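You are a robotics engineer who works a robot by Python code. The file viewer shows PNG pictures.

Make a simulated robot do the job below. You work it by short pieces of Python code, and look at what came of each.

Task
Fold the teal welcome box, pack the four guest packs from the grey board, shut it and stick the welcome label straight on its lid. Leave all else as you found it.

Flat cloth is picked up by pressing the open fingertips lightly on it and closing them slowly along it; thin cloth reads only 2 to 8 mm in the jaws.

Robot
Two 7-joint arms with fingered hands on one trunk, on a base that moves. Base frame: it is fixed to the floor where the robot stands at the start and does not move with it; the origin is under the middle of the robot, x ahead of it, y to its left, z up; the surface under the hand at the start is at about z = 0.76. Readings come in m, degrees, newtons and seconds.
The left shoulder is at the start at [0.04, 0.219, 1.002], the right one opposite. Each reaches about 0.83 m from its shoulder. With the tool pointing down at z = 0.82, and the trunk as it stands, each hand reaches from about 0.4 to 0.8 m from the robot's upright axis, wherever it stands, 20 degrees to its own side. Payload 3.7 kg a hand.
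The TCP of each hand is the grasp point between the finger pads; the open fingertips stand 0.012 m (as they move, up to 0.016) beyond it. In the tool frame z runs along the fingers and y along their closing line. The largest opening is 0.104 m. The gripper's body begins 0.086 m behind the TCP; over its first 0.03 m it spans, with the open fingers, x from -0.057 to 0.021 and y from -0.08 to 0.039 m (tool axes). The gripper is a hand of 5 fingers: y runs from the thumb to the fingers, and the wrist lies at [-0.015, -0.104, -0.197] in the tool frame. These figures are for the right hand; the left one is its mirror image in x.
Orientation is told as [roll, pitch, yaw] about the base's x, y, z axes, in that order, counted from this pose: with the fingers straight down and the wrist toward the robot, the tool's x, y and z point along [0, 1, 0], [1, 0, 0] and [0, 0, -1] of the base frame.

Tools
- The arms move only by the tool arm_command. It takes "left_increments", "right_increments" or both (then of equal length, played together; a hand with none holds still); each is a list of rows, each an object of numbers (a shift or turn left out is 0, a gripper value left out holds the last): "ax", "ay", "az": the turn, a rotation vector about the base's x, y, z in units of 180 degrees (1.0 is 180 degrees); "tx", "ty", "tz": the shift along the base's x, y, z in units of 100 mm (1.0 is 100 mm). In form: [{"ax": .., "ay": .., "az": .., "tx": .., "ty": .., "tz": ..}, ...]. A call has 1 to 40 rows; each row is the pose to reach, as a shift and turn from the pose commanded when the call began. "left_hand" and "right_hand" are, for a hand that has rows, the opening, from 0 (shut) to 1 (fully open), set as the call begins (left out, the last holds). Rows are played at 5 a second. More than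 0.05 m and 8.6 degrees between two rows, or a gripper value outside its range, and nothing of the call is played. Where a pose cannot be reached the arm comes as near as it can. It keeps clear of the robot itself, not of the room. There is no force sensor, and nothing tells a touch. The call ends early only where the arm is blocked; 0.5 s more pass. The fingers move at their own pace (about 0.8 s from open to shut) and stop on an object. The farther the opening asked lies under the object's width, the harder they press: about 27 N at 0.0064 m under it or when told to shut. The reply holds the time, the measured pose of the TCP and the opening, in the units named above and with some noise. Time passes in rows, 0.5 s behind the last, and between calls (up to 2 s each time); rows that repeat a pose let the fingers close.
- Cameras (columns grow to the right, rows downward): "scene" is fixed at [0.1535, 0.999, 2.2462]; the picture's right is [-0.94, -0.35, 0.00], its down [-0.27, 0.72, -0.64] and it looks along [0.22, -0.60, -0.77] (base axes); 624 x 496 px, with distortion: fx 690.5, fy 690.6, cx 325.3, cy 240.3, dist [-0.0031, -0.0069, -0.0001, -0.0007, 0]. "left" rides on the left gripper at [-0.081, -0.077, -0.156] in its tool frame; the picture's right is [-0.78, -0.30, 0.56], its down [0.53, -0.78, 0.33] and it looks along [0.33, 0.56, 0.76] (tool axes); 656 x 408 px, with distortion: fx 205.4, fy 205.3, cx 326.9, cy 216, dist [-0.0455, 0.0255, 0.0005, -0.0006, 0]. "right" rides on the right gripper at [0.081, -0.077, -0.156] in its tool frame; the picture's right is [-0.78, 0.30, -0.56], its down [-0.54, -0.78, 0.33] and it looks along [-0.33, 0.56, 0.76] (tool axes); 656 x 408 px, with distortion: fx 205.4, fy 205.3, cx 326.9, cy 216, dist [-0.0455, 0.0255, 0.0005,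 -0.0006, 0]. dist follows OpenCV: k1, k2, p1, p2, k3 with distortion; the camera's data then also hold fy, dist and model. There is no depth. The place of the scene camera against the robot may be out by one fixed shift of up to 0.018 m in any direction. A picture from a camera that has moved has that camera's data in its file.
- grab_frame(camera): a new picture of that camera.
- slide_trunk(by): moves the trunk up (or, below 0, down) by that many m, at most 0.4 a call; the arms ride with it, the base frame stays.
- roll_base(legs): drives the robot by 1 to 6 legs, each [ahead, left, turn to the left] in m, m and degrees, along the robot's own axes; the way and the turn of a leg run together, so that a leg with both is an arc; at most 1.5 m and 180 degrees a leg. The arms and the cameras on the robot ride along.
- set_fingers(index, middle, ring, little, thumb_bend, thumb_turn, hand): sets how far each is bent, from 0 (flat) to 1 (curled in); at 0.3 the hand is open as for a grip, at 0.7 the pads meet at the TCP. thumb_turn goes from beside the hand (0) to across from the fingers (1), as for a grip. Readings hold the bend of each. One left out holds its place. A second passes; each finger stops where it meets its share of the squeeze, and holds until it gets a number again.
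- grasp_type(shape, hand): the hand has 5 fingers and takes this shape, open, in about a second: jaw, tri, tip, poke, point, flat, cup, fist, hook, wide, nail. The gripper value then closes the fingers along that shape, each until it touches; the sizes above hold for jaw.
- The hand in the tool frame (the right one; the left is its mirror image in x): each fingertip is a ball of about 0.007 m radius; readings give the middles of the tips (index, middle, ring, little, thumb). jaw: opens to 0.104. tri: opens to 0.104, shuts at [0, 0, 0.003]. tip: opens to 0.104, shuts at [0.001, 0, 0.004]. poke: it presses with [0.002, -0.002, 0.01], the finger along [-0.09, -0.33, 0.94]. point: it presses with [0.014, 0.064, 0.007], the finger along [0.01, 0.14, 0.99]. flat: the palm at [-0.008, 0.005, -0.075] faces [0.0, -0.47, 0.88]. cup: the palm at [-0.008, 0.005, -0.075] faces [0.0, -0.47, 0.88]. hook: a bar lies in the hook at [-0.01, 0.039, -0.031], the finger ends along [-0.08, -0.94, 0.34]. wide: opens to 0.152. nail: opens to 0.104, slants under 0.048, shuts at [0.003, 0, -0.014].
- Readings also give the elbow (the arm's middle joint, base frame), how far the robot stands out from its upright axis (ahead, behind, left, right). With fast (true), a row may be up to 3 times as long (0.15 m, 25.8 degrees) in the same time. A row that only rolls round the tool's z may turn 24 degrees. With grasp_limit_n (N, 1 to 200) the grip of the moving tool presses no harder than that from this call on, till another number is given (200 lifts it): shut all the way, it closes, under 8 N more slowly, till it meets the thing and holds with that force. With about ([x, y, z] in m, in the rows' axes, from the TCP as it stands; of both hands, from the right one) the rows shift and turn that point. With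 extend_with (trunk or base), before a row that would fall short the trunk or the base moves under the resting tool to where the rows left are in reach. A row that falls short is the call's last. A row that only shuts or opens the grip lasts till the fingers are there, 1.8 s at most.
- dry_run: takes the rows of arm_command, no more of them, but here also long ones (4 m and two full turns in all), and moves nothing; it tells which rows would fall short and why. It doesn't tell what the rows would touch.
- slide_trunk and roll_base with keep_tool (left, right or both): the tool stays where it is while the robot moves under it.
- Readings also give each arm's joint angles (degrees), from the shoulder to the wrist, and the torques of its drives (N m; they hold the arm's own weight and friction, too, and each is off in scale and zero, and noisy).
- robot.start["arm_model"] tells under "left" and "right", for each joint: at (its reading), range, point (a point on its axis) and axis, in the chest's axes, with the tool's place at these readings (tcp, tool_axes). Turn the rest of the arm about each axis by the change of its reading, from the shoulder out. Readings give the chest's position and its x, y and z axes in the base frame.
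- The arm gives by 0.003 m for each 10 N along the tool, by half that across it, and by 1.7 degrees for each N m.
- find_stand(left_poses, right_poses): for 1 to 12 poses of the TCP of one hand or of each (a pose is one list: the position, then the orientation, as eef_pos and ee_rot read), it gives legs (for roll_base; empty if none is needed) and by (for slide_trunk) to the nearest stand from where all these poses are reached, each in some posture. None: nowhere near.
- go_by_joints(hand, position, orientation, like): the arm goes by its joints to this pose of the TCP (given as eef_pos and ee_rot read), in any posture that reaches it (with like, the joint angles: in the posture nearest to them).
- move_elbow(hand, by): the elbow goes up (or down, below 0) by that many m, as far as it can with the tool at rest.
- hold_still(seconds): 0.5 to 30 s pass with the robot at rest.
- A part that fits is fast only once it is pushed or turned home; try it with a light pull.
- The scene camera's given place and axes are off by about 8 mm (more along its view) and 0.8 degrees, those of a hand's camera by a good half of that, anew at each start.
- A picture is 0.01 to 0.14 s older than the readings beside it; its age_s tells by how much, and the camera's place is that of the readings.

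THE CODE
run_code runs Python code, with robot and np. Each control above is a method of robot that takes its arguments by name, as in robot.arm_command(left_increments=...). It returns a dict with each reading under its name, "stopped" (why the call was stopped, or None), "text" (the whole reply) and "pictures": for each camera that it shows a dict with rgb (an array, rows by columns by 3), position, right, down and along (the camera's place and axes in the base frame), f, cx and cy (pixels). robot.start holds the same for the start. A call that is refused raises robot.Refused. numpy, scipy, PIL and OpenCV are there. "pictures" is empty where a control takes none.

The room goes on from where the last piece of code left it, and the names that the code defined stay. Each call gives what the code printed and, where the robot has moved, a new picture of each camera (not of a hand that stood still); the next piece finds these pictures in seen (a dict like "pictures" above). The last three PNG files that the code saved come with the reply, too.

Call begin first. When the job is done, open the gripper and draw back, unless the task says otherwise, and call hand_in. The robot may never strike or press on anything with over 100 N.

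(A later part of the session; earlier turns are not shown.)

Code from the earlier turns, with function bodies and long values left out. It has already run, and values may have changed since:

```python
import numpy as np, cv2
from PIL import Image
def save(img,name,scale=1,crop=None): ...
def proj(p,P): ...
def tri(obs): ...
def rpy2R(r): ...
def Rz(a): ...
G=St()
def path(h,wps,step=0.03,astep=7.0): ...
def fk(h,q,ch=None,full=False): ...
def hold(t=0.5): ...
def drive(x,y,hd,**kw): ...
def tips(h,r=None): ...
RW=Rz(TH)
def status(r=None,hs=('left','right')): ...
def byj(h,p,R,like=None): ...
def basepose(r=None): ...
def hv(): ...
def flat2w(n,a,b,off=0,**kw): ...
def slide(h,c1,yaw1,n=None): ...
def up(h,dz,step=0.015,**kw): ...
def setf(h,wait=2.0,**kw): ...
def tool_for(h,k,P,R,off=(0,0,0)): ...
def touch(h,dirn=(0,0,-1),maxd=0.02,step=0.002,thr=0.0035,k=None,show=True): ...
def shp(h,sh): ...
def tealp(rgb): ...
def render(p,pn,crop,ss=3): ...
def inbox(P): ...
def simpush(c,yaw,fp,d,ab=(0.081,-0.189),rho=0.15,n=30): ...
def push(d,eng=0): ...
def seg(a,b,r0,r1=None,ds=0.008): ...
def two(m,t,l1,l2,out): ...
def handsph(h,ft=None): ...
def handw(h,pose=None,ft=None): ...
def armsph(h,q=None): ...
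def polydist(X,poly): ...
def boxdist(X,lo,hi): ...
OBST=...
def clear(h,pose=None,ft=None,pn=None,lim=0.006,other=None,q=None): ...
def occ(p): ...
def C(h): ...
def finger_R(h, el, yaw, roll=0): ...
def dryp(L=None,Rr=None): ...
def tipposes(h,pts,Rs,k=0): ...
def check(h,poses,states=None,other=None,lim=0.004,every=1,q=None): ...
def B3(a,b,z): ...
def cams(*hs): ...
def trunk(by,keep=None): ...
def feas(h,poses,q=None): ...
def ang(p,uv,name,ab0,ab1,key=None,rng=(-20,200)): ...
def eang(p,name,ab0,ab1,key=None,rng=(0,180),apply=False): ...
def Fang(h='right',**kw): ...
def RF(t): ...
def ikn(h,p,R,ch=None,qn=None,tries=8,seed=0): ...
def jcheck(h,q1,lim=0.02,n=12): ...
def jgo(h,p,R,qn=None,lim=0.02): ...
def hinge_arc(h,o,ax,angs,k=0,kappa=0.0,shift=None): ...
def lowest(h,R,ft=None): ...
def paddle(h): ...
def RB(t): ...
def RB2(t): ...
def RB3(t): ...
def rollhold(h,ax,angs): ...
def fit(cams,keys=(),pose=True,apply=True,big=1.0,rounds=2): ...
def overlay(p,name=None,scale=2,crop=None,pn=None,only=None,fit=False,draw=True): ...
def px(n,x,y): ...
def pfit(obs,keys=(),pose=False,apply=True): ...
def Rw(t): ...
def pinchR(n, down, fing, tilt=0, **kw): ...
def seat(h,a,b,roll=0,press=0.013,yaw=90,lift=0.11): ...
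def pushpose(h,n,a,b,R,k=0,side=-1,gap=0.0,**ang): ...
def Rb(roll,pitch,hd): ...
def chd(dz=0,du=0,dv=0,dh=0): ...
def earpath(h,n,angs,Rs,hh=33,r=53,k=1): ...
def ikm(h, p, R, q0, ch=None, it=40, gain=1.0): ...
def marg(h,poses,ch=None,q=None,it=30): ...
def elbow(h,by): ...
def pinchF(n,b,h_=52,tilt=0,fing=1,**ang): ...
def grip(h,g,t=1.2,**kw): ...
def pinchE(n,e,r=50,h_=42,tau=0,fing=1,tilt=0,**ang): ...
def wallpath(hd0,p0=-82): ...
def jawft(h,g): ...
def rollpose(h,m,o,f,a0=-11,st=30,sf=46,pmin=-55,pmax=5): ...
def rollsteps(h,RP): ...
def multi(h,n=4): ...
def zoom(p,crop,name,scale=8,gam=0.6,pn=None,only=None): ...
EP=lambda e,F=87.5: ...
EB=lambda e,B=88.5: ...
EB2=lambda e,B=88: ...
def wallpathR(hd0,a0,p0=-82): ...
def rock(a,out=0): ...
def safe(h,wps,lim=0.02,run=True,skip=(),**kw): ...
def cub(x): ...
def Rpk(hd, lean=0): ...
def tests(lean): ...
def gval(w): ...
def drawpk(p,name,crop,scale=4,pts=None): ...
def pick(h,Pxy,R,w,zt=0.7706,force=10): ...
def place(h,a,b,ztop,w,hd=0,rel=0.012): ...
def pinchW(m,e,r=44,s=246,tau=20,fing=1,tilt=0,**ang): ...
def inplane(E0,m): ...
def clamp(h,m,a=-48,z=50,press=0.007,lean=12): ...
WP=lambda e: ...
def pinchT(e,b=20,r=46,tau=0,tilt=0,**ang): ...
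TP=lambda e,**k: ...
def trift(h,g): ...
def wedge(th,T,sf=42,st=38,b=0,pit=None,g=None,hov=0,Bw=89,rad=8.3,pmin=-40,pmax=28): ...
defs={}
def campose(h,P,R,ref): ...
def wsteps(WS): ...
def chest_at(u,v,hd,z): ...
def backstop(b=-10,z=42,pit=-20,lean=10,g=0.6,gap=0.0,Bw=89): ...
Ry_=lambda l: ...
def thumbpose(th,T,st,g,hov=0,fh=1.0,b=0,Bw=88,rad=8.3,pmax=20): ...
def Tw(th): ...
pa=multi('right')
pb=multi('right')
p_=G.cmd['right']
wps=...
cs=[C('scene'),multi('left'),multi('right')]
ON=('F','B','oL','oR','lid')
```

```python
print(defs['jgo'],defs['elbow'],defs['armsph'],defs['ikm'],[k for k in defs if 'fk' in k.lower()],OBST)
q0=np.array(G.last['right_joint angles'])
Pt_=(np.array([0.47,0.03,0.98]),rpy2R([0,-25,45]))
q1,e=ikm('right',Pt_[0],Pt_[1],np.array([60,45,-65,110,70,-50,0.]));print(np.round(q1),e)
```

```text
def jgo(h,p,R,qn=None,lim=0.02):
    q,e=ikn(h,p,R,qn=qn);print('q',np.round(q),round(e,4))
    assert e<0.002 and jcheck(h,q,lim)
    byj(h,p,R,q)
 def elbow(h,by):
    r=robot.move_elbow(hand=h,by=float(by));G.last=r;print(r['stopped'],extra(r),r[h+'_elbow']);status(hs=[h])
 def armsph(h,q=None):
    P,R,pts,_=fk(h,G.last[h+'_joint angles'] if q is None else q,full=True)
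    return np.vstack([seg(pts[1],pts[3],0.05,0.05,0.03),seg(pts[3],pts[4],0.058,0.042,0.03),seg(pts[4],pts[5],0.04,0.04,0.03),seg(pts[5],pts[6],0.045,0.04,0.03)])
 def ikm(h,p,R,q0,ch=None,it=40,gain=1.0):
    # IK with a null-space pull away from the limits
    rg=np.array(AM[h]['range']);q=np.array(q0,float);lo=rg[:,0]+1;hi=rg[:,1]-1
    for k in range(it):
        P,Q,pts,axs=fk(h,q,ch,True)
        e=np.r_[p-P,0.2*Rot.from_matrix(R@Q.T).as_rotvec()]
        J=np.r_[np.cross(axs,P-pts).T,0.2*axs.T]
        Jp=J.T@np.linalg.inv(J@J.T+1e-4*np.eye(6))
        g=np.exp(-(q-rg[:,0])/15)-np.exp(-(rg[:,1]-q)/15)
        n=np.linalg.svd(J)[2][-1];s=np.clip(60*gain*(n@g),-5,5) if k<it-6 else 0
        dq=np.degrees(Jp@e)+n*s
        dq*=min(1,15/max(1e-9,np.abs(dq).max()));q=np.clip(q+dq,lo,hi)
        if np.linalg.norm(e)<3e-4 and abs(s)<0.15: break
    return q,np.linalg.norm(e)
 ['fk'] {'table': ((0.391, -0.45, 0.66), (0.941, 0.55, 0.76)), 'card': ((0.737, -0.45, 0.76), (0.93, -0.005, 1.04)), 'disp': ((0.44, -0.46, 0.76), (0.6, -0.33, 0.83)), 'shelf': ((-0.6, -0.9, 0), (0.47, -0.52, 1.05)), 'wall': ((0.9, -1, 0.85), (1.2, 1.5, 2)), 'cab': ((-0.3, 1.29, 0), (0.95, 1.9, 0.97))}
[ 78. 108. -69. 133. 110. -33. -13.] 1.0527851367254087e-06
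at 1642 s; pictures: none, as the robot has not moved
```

```python
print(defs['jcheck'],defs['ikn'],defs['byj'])
elbow('right',-0.12)
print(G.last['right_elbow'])
```

```text
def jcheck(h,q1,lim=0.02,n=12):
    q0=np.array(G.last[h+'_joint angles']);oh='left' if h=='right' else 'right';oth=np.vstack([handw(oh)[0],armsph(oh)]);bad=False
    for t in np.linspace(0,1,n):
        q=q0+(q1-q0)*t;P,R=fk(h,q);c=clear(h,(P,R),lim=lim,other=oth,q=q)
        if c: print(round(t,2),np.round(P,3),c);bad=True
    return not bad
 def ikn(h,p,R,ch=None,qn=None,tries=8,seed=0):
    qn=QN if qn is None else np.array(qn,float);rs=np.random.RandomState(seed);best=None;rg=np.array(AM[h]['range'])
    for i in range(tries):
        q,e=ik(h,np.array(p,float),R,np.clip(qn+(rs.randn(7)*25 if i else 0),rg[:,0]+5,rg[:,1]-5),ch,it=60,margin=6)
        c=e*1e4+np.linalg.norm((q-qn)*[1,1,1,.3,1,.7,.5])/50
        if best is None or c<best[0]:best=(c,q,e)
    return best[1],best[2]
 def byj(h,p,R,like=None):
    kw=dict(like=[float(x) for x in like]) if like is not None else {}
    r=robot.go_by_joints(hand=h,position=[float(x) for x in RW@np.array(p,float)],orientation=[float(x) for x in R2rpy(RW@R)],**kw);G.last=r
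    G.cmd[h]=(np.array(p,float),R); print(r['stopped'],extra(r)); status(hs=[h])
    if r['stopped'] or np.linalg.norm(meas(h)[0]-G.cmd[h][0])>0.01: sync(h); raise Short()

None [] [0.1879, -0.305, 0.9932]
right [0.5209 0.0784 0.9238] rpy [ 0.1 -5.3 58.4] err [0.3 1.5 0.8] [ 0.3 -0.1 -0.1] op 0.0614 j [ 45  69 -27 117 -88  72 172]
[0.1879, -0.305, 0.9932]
at 1645 s; pictures: scene
```

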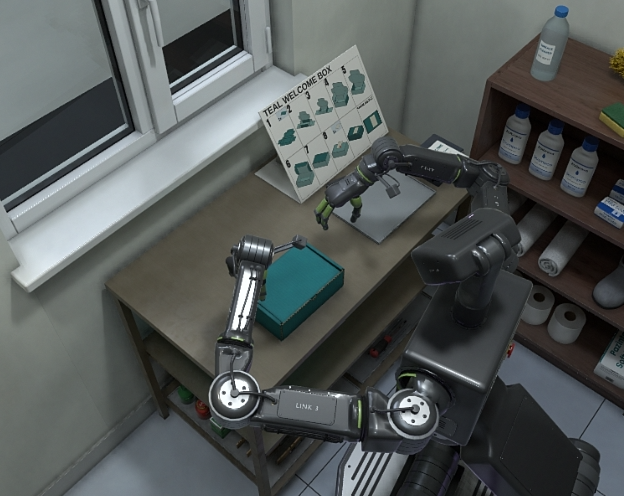

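```python
Pt_=(np.array([0.50,-0.02,1.0]),rpy2R([0,-20,15]))
q1,e=ikn('right',Pt_[0],Pt_[1],qn=[50,45,-45,115,50,-55,30]);print(np.round(q1),e)
ok=jcheck('right',q1,0.04,16);print(ok)
q0=np.array(G.last['right_joint angles'])
for t in np.linspace(0,1,6):
    P,R,pts,_=fk('right',q0+(q1-q0)*t,full=True);print(np.round(P,3),np.round(pts[3],3))
if ok: byj('right',Pt_[0],Pt_[1],q1)
```

```text
[ 55. 110. -41. 137.  73. -45.  44.] 4.696033569521975e-06
True
[0.52  0.08  0.925] [ 0.281 -0.223  0.994]
[0.477 0.146 1.008] [ 0.257 -0.243  1.025]
[0.478 0.162 1.103] [ 0.227 -0.257  1.055]
[0.524 0.122 1.148] [ 0.195 -0.266  1.083]
[0.556 0.048 1.102] [ 0.159 -0.269  1.109]
[ 0.5  -0.02  1.  ] [ 0.121 -0.267  1.132]
None []
right [ 0.4983 -0.0209  1.001 ] rpy [  0.1 -19.9  14.7] err [-1.7 -0.9  1. ] [ 0.1  0.1 -0.3] op 0.0615 j [ 53 110 -39 137  73 -44  44]
at 1649 s; pictures: scene, right
```

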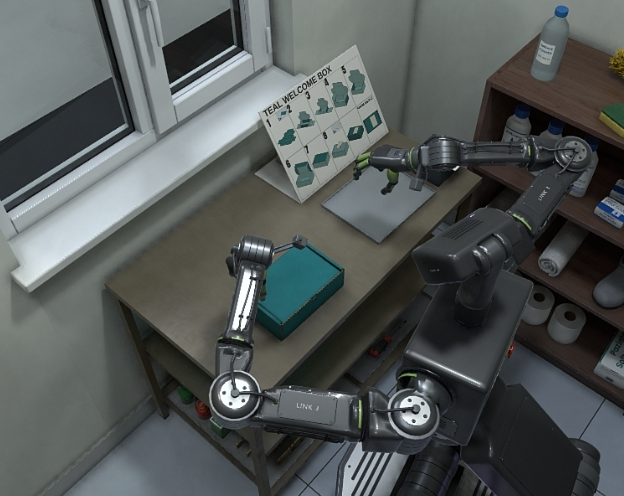

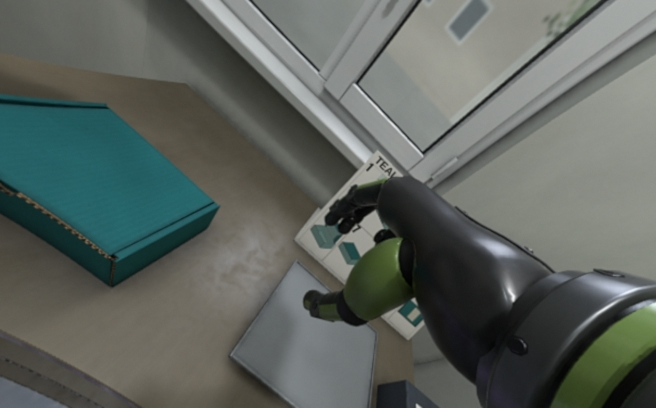

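```python
for hd_ in (0,-25):
 for pt_ in (-60,-80):
  Pl=(np.array([0.45,-0.39,0.822]),rpy2R([0,pt_,hd_]))
  for u,v,hd,zc in ((-0.12,0.0,-10,1.0),(-0.2,-0.05,0,0.95),(-0.1,0.1,-15,1.0),(-0.2,0.0,-20,0.92),(-0.05,0.12,0,0.95)):
    ch=chest_at(u,v,hd,zc);q,e=ikn('right',Pl[0],Pl[1],ch=ch,qn=[20,25,-30,100,0,-30,20],tries=4)
    P,R,pts,_=fk('right',q,ch,True)
    print(hd_,pt_,(u,v,hd,zc),round(e,3),np.round(q),'elb',np.round(pts[3],2),'wr',np.round(pts[5],2))
print([ (k,G.last[k]) for k in G.last if 'stand' in k or 'out' in k])
```

```text
0 -60 (-0.12, 0.0, -10, 1.0) 0.0 [ 17.  37. -12.  99.   9. -11.  30.] elb [-0.06 -0.42  0.76] wr [ 0.23 -0.41  0.83]
0 -60 (-0.2, -0.05, 0, 0.95) 0.0 [ 23.  35.  -7.  99.   6. -22.  30.] elb [-0.04 -0.45  0.72] wr [ 0.23 -0.41  0.83]
0 -60 (-0.1, 0.1, -15, 1.0) 0.0 [ 29.  50. -27.  84.  25.   4.  30.] elb [-0.07 -0.38  0.82] wr [ 0.23 -0.4   0.83]
0 -60 (-0.2, 0.0, -20, 0.92) 0.0 [ 51.  25. -35.  75.  23. -13.  21.] elb [-0.06 -0.41  0.75] wr [ 0.23 -0.41  0.83]
0 -60 (-0.05, 0.12, 0, 0.95) 0.0 [-29.  61.  30. 104.  43.   3.  23.] elb [-0.07 -0.38  0.82] wr [ 0.23 -0.41  0.83]
0 -80 (-0.12, 0.0, -10, 1.0) 0.0 [14. 22. -3. 87. -2. 19. 28.] elb [-0.05 -0.35  0.72] wr [ 0.24 -0.41  0.75]
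0 -80 (-0.2, -0.05, 0, 0.95) 0.0 [19. 23.  1. 88. 15.  9.  8.] elb [-0.05 -0.39  0.68] wr [ 0.24 -0.41  0.75]
0 -80 (-0.1, 0.1, -15, 1.0) 0.0 [ 34.  48. -45.  71.  55.  39.   4.] elb [-0.05 -0.37  0.83] wr [ 0.24 -0.41  0.75]
0 -80 (-0.2, 0.0, -20, 0.92) 0.0 [ 43.  14. -22.  65.   4.  16.  24.] elb [-0.05 -0.36  0.71] wr [ 0.24 -0.41  0.75]
0 -80 (-0.05, 0.12, 0, 0.95) 0.0 [-12.  42.  25.  95.   9.  23.  40.] elb [-0.04 -0.32  0.72] wr [ 0.24 -0.41  0.75]
-25 -60 (-0.12, 0.0, -10, 1.0) 0.0 [ 18. -12.  15. 104.  -5. -21. -11.] elb [ 0.01 -0.18  0.71] wr [ 0.24 -0.31  0.83]
-25 -60 (-0.2, -0.05, 0, 0.95) 0.0 [ 30. -14.  22. 100. -20. -25.  -6.] elb [ 0.01 -0.2   0.69] wr [ 0.24 -0.31  0.83]
-25 -60 (-0.1, 0.1, -15, 1.0) 0.0 [ 20.  12.   5.  95.  -7. -20.  16.] elb [-0.01 -0.22  0.72] wr [ 0.24 -0.31  0.83]
-25 -60 (-0.2, 0.0, -20, 0.92) 0.0 [ 42.  -1. -14.  79. -34. -31.  38.] elb [-0.02 -0.29  0.7 ] wr [ 0.24 -0.31  0.83]
-25 -60 (-0.05, 0.12, 0, 0.95) 0.0 [  4.  19.  33. 118.  15. -33.   2.] elb [ 0.03 -0.21  0.66] wr [ 0.24 -0.31  0.83]
-25 -80 (-0.12, 0.0, -10, 1.0) 0.0 [ 14.  -5.  10.  91.  10.  13. -18.] elb [-0.02 -0.21  0.7 ] wr [ 0.25 -0.31  0.75]
-25 -80 (-0.2, -0.05, 0, 0.95) 0.0 [ 26. -13.  24.  90. -21.   9.  -2.] elb [-0.01 -0.2   0.68] wr [ 0.25 -0.31  0.75]
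-25 -80 (-0.1, 0.1, -15, 1.0) 0.0 [ 18.  12.   3.  83.  28.  16. -20.] elb [-0.02 -0.21  0.71] wr [ 0.25 -0.31  0.75]
-25 -80 (-0.2, 0.0, -20, 0.92) 0.0 [ 38. -17.  11.  69. -16.  12.  -5.] elb [-0.01 -0.2   0.69] wr [ 0.25 -0.31  0.75]
-25 -80 (-0.05, 0.12, 0, 0.95) 0.0 [  0.  15.  31. 108. -21.   2.  35.] elb [ 0.01 -0.19  0.65] wr [ 0.25 -0.31  0.75]
[('stands out', [0.562, 0.397, 0.415, 0.597])]
at 1649 s; pictures: none, as the robot has not moved
```

```python
def elb(h): return np.round(RW.T@np.array(G.last[h+'_elbow']),3)
drive(-0.10,0.25,12,keep_tool='right')
safe('right',[(np.array([0.47,0.04,0.97]),rpy2R([0,-40,5]))],lim=0.02)
elbow('right',-0.25);print(elb('right'),elb('left'),basepose())
```

```text
None [] [-0.0108, 0.2701, -7.5]
right [0.4692 0.0395 0.9688] rpy [ -0.1 -40.    5.1] err [-0.8 -0.5 -1.2] [-0.1 -0.   0. ] op 0.0615 j [ 36  75 -34 133  14 -62  70]
None ['right hand out of reach, approached as far as the arm can: row 1'] [0.1161, -0.0684, 0.7977]
right [0.4702 0.0404 0.9696] rpy [ -0.2 -40.    5.2] err [ 0.2  0.4 -0.4] [-0.2 -0.   0.1] op 0.0615 j [ 22  17  13 133  14 -79   5]
[ 0.132 -0.025  0.798] [0.149 0.662 1.107] [-0.10112316  0.25068427 12.2       ]
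at 1656 s; pictures: scene, right, left
```

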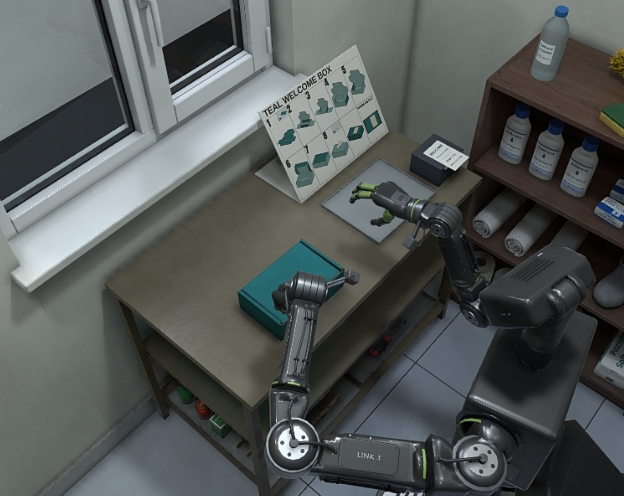

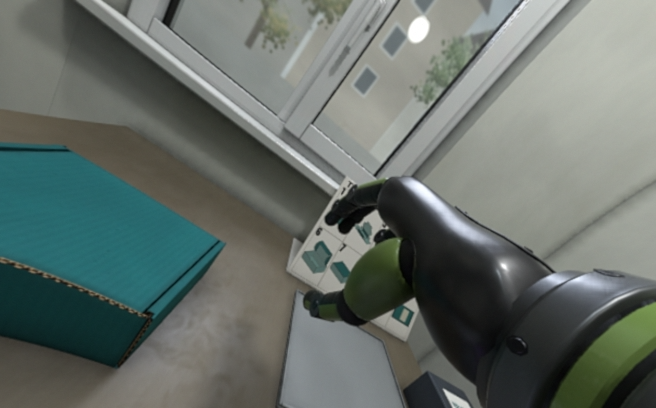

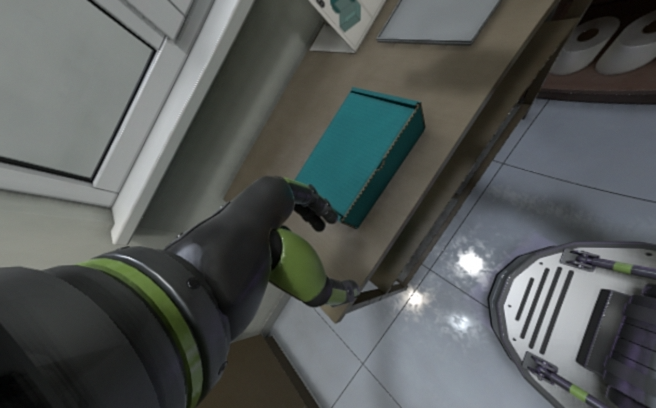

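```python
drive(-0.10,0.10,-12);status();print(elb('right'),basepose())
safe('right',[(np.array([0.47,-0.42,0.95]),rpy2R([0,-35,-40]))],lim=0.03);print(elb('right'))
V1=multi('right');save(V1['rgb'],'a.png',2) if False else overlay(V1,'a.png',scale=2,draw=False);
```

```text
None [] [-0.0604, 0.1353, -31.8]
left [0.3893 0.023  0.9639] rpy [  0.1   8.1 -51. ] err [0. 0. 0.] [0. 0. 0.] op 0.0614 j [ 97  28 -80  97  83 -78  32]
right [ 0.3366 -0.3253  0.9698] rpy [ -0.2 -40.  -19.1] err [0. 0. 0.] [0. 0. 0.] op 0.0615 j [ 22  18  13 133  14 -79   5]
[-0.001 -0.244  0.796] [ -0.10247381   0.10702041 -12.1       ]
right [ 0.4673 -0.4225  0.9458] rpy [  0.2 -34.8 -40.1] err [-2.7 -2.5 -4.2] [0.3 0.  0. ] op 0.0615 j [ 43  12   5  93 -15 -67  16]
[ 0.097 -0.235  0.855]
at 1661 s; pictures: scene, right, left, a.png
```

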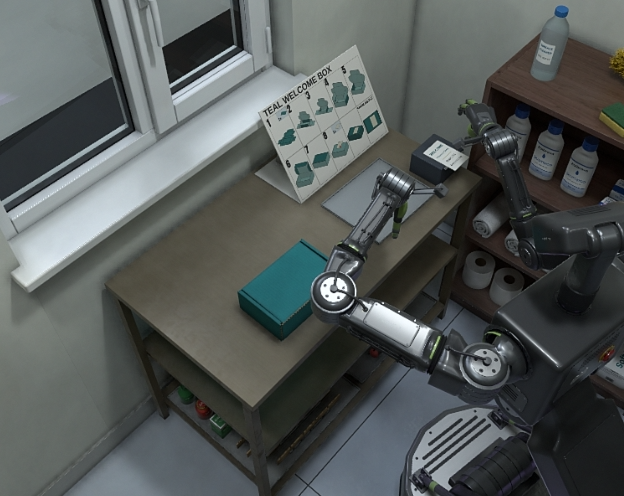

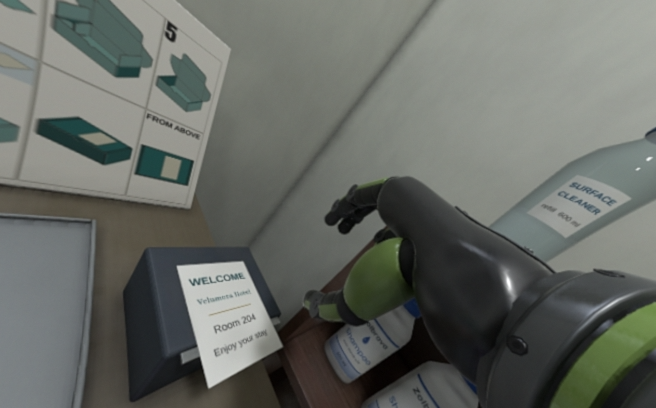

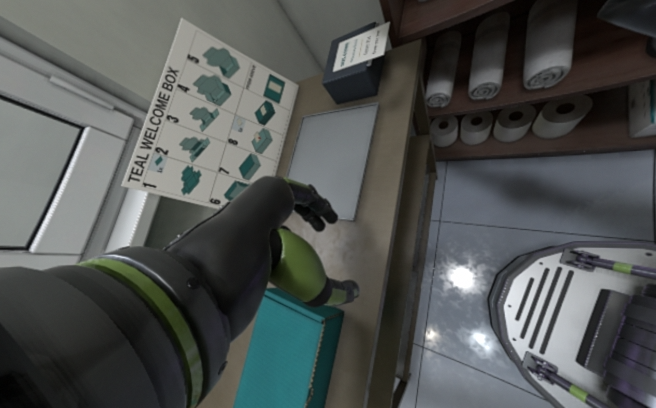

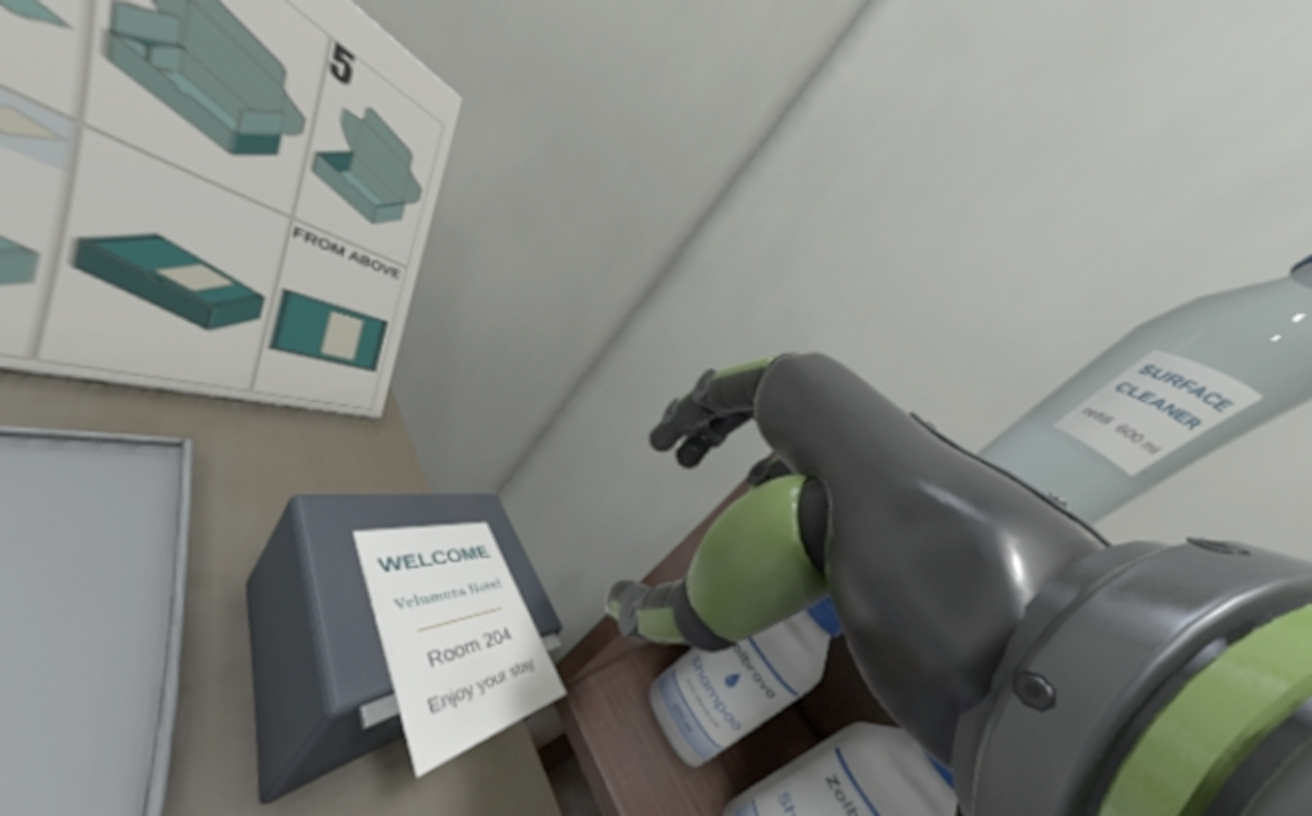

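```python
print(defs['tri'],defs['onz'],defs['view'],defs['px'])
safe('right',[(np.array([0.56,-0.31,0.91]),rpy2R([0,-35,-25]))],lim=0.03);print(elb('right'))
V2=multi('right');overlay(V2,'b.png',scale=2,draw=False)
safe('right',[(np.array([0.42,-0.33,0.875]),rpy2R([0,-42,-62]))],lim=0.03);print(elb('right'))
V3=multi('right');overlay(V3,'c.png',scale=2,draw=False);
```

```text
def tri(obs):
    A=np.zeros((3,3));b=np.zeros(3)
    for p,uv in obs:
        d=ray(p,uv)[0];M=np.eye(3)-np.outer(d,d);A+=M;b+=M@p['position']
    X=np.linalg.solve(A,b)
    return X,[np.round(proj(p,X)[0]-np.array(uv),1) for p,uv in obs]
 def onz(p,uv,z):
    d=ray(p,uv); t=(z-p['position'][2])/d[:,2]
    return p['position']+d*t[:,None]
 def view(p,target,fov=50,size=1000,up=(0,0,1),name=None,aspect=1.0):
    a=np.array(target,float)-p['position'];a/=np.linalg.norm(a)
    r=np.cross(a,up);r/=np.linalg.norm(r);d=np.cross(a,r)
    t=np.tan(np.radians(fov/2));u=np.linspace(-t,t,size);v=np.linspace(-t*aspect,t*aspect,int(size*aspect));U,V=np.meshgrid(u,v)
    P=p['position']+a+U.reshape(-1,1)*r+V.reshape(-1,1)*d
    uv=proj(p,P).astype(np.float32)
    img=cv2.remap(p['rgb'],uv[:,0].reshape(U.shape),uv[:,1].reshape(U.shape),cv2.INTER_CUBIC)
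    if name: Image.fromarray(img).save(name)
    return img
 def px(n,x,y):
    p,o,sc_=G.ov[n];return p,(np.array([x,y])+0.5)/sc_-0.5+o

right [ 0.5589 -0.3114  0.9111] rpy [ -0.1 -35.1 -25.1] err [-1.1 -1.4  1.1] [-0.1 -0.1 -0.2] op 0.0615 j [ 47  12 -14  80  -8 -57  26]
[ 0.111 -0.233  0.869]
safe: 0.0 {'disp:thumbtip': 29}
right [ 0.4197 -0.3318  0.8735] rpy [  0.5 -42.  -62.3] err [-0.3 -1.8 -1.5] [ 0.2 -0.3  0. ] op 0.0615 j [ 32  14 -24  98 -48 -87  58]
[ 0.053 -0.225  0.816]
at 1664 s; pictures: scene, right, b.png, c.png
```

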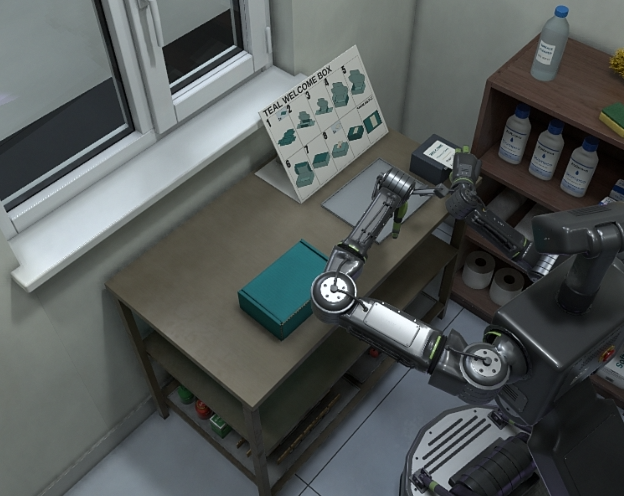

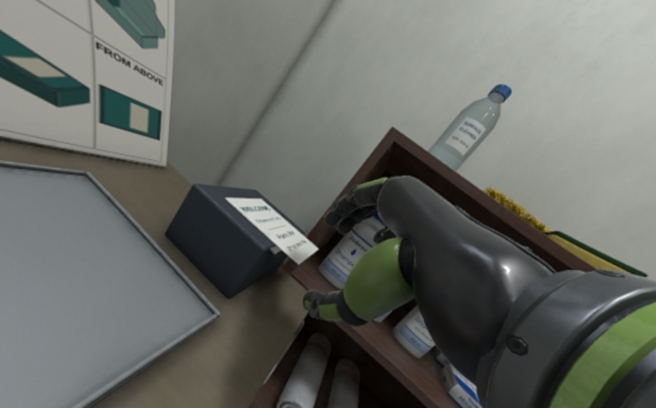

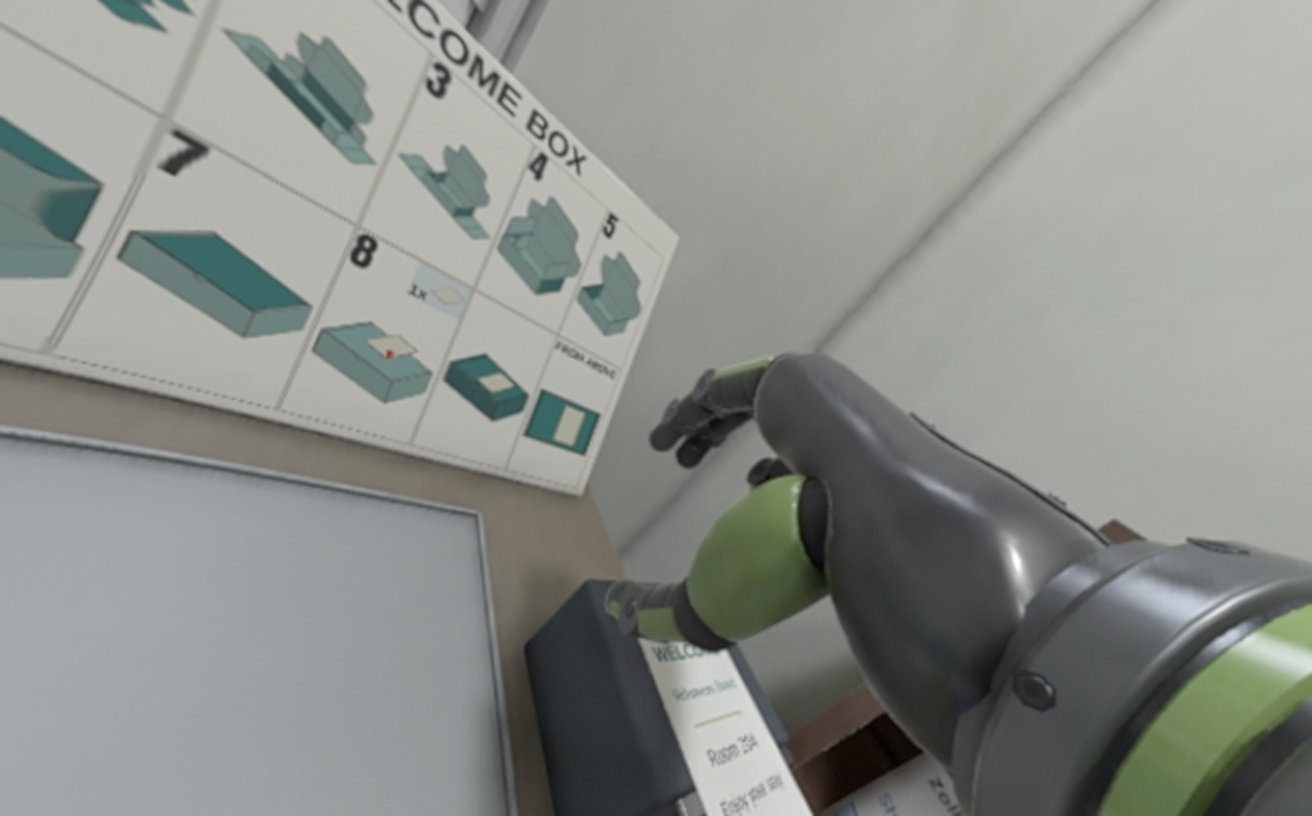

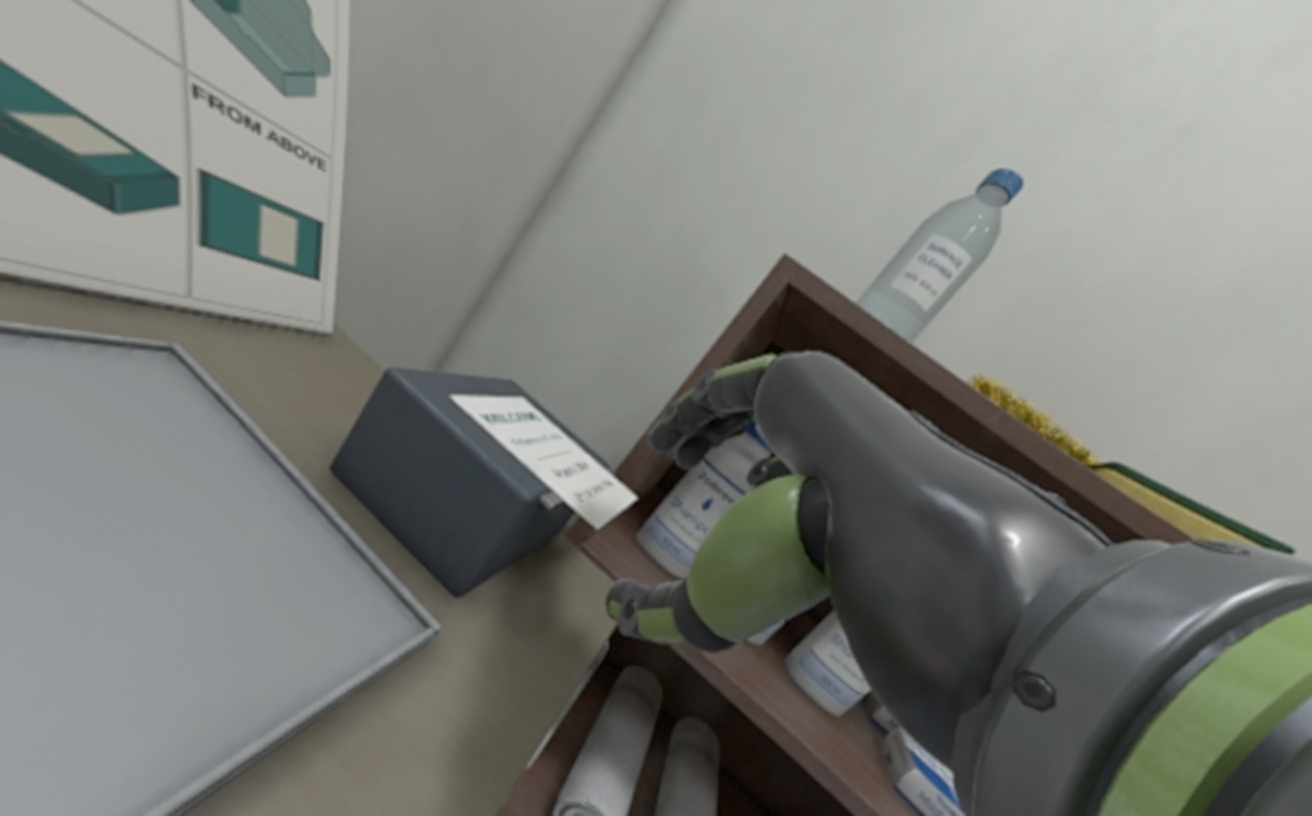

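```python
h2=lambda x,y:(np.array([x,y],float)+0.5)/2-0.5
c1=[(354,531),(487,522),(567,692),(420,775)];c3=[(450,395),(521,396),(637,498),(597,528)]
LC=[]
for a_,b_ in zip(c1,c3):
    X,r_=tri([(V1,h2(*a_)),(V3,h2(*b_))]);LC.append(X);print(np.round(X,4),r_)
LC=np.array(LC);print([round(np.linalg.norm(LC[i]-LC[(i+1)%4])*1000,1) for i in range(4)])
for a_,b_ in (((361,708),(540,498)),((328,708),(530,503)),((292,495),(388,369)),((497,495),(512,381)),((262,803),(458,597))):
    X,r_=tri([(V1,h2(*a_)),(V3,h2(*b_))]);print('disp',np.round(X,4),r_)
# card top view
q1_=[(284,289),(387,321),(375,371),(271,348)];q3_=[(200,170),(323,220),(319,280),(201,245)];q2_=[(541,389),(600,415),(584,456),(525,434)]
Q_=np.array([tri([(V1,h2(*a_)),(V3,h2(*b_)),(V2,h2(*c_))])[0] for a_,b_,c_ in zip(q1_,q3_,q2_)]);print(Q_)
ex=(Q_[1]-Q_[0]+Q_[2]-Q_[3]);ex/=np.linalg.norm(ex);ey=(Q_[3]-Q_[0]+Q_[2]-Q_[1]);ey-=ex*(ex@ey);ey/=np.linalg.norm(ey);cc=Q_.mean(0)
U,V_=np.meshgrid(np.linspace(-0.05,0.05,1000),np.linspace(-0.035,0.035,700));P_=cc+U.reshape(-1,1)*ex+V_.reshape(-1,1)*ey
ims=[]
for p_ in (V1,V3):
    uv=proj(p_,P_).astype(np.float32);ims.append(cv2.remap(p_['rgb'],uv[:,0].reshape(U.shape),uv[:,1].reshape(U.shape),cv2.INTER_CUBIC))
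Image.fromarray(np.vstack(ims)).save('d.png')
```

```text
[ 0.5508 -0.3532  0.8371] [array([0.2, 0.5]), array([-0.3, -0.5])]
[ 0.552  -0.4302  0.8365] [array([-0. , -0.1]), array([0. , 0.1])]
[ 0.4369 -0.4306  0.8358] [array([0.2, 0.5]), array([-0.3, -0.3])]
[ 0.4372 -0.3538  0.8366] [array([0.1, 0.2]), array([-0.1, -0.1])]
[np.float64(77.0), np.float64(115.1), np.float64(76.7), np.float64(113.6)]
disp [ 0.4687 -0.3415  0.8341] [array([0.2, 0.6]), array([-0.3, -0.3])]
disp [ 0.4707 -0.3316  0.8344] [array([0.7, 3.8]), array([-1.6, -2.2])]
disp [ 0.5764 -0.3323  0.8347] [array([0.5, 1.1]), array([-0.6, -1. ])]
disp [ 0.5766 -0.4504  0.834 ] [array([0.2, 0.4]), array([-0.2, -0.4])]
disp [ 0.4702 -0.3319  0.7648] [array([0.1, 1. ]), array([-0.4, -0.5])]
[[ 0.77369926 -0.34701574  0.84102235]
 [ 0.76893457 -0.41500634  0.84362625]
 [ 0.75013977 -0.41749565  0.80193575]
 [ 0.75165007 -0.34776462  0.80230094]]
at 1664 s; pictures: d.png
```

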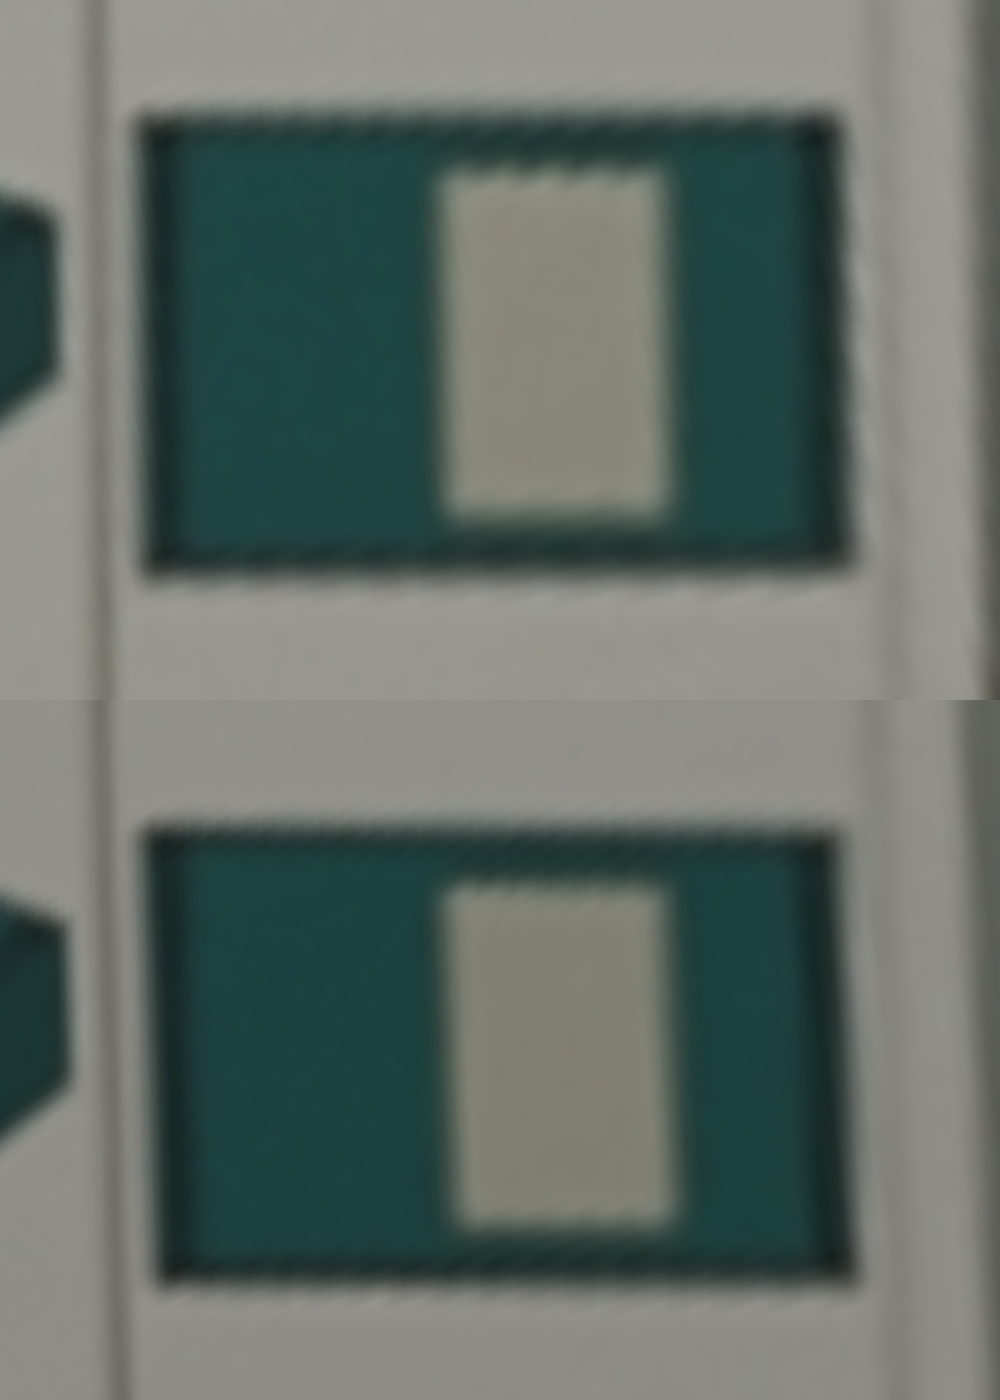

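```python
OBST['disp']=((0.466,-0.452,0.76),(0.578,-0.331,0.835))
safe('right',[(np.array([0.37,-0.34,0.90]),rpy2R([0,-60,-30]))],lim=0.02)
grip('right',0.0,t=1.5,grasp_limit_n=12);FTC=np.array(G.last['right_fingertips']);print(np.round(FTC*1000,1),G.last['right_opening'])
grip('right',0.3,t=1.0);FTO=np.array(G.last['right_fingertips']);print(np.round(FTO*1000,1))
c0,Rc=chd()
for dz in (0,-0.08,-0.15):
  for hd_ in (-12,-22):
    Pl=(np.array([0.449,-0.392,0.8365]),rpy2R([0,-84,hd_]));Pa=(Pl[0]-Rz(hd_)@[0.07,0,0],Pl[1])
    w,m,Q=marg('right',[Pa,Pl],ch=(c0+[0,0,dz],Rc));print(dz,hd_,w,m,np.round(Q),np.round(fk('right',Q[1],(c0+[0,0,dz],Rc),True)[2][3],2),clear('right',Pl,ft=FTO,lim=0.02))
```

```text
right [ 0.3689 -0.3406  0.8995] rpy [  0.1 -59.9 -30.1] err [-1.1 -0.6 -0.5] [ 0.1  0.1 -0. ] op 0.0615 j [  7  41 -17 120 -40 -51  72]
[[  8.6   2.4   3.7]
 [-10.7   0.8   3.4]
 [-24.7  -5.4 -64.5]
 [-37.   -6.1 -69.4]
 [ -0.2  -3.9   2.1]] 0.0
[[  9.1  20.9   4.2]
 [ -8.7  23.1   3.6]
 [-25.   -7.1 -55.1]
 [-35.9  -7.9 -61.5]
 [ -0.5 -23.2   2.9]]
0 -12 0.0 10 [[ 23.  56. -55.  84. -98. -63. 156.]
 [ 41.  49. -72.  68. -94. -63. 162.]] [-0.01 -0.38  0.91] {'disp:middletip': 20, 'disp:indextip': 16, 'disp:thumb': 15, 'disp:thumbtip': 9}
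0 -22 0.0 25 [[ 13.  46. -38.  88. -99. -57. 140.]
 [ 31.  43. -53.  71. -95. -59. 147.]] [-0.02 -0.35  0.87] {'disp:indextip': 16, 'disp:thumb': 14, 'disp:thumbtip': 9}
-0.08 -12 0.0 19 [[ 14.  59. -34.  98. -95. -48. 148.]
 [ 36.  55. -54.  82. -93. -50. 153.]] [-0.04 -0.39  0.84] {'disp:middletip': 20, 'disp:indextip': 16, 'disp:thumb': 15, 'disp:thumbtip': 9}
-0.08 -22 0.0 37 [[  8.  44. -20. 102. -94. -42. 127.]
 [ 26.  45. -35.  85. -92. -45. 135.]] [-0.04 -0.35  0.78] {'disp:indextip': 16, 'disp:thumb': 14, 'disp:thumbtip': 9}
-0.15 -12 0.0 38 [[  9.  19.  16. 106. -58.   9.  82.]
 [ 21.  18.  11.  91. -44.  12.  64.]] [-0.   -0.25  0.65] {'disp:middletip': 20, 'disp:indextip': 16, 'disp:thumb': 15, 'disp:thumbtip': 9}
-0.15 -22 0.0 34 [[  8.  39.  -8. 110. -79. -29. 108.]
 [ 23.  40. -19.  94. -85. -30. 119.]] [-0.04 -0.34  0.7 ] {'disp:indextip': 16, 'disp:thumb': 14, 'disp:thumbtip': 9}
at 1673 s; pictures: scene, right
```

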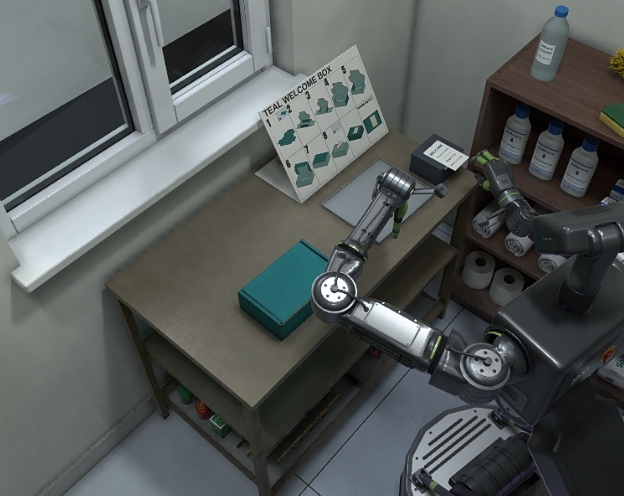

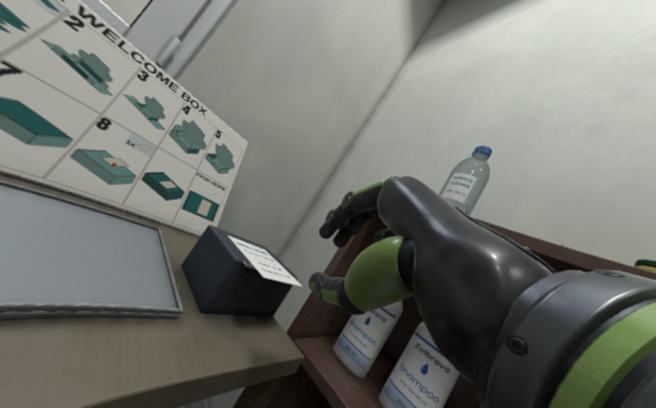

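```python
trunk(-0.09,'both')
HD=-18;RL=rpy2R([0,-86,HD]);pc=np.array([0,-0.001,0.003])
PL=np.array([0.4505,-0.392,0.8365])-RL@pc
Pa=PL-np.array([0.045,0,0])
safe('right',[(Pa+[-0.02,0.02,0.02],rpy2R([0,-75,-22])),(Pa,RL)],lim=0.015);print(elb('right'))
safe('left',[(np.array([0.46,-0.17,0.92]),rpy2R([0,-20,-85]))],lim=0.03)
hold(0.5);print(np.round(tips('right')[[0,1,4]],4))
def lab_overlay(p,LCs,name,scale=3,pad=45):
    uv=proj(p,LCs);H,W_=p['rgb'].shape[:2];crop=(int(max(0,uv[:,0].min()-pad)),int(max(0,uv[:,1].min()-pad)),int(min(W_,uv[:,0].max()+pad)),int(min(H,uv[:,1].max()+pad)))
    sc=min(1100/(crop[2]-crop[0]),850/(crop[3]-crop[1]))
    overlay(p,name,scale=sc,crop=crop,pn={'x':(LCs,None)})
lab_overlay(multi('right'),LC,'r.png',pad=70);lab_overlay(multi('left'),LC,'l.png')
```

```text
None [] [-0.0577, 0.1278, 0.9807] [-0.215, 0.256]
left [0.3895 0.0227 0.9643] rpy [  0.    7.9 -50.9] err [0. 0. 0.] [0. 0. 0.] op 0.0614 j [105  25 -75  88  90 -85  28]
right [ 0.3689 -0.3411  0.8997] rpy [  0.1 -59.9 -30.3] err [0. 0. 0.] [0. 0. 0.] op 0.0299 j [ 19  46 -17 127 -23 -62  61]
right [ 0.4026 -0.3919  0.8364] rpy [ -0.8 -86.  -17. ] err [-0.1 -0.8 -1.3] [-0.1  0.   0.2] op 0.03 j [  10   40  -14   94 -110  -34  146]
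[-0.091 -0.33   0.739]
left [ 0.4635 -0.1669  0.9158] rpy [  0.1 -19.8 -85. ] err [ 3.5  3.1 -4.2] [ 0.2 -0.1  0. ] op 0.0614 j [ 88   0 -63  49  97 -58 -32]
[[ 0.4103 -0.3849  0.8567]
 [ 0.4044 -0.4017  0.8589]
 [ 0.4036 -0.3926  0.812 ]]
at 1680 s; pictures: scene, right, left, r.png, l.png
```

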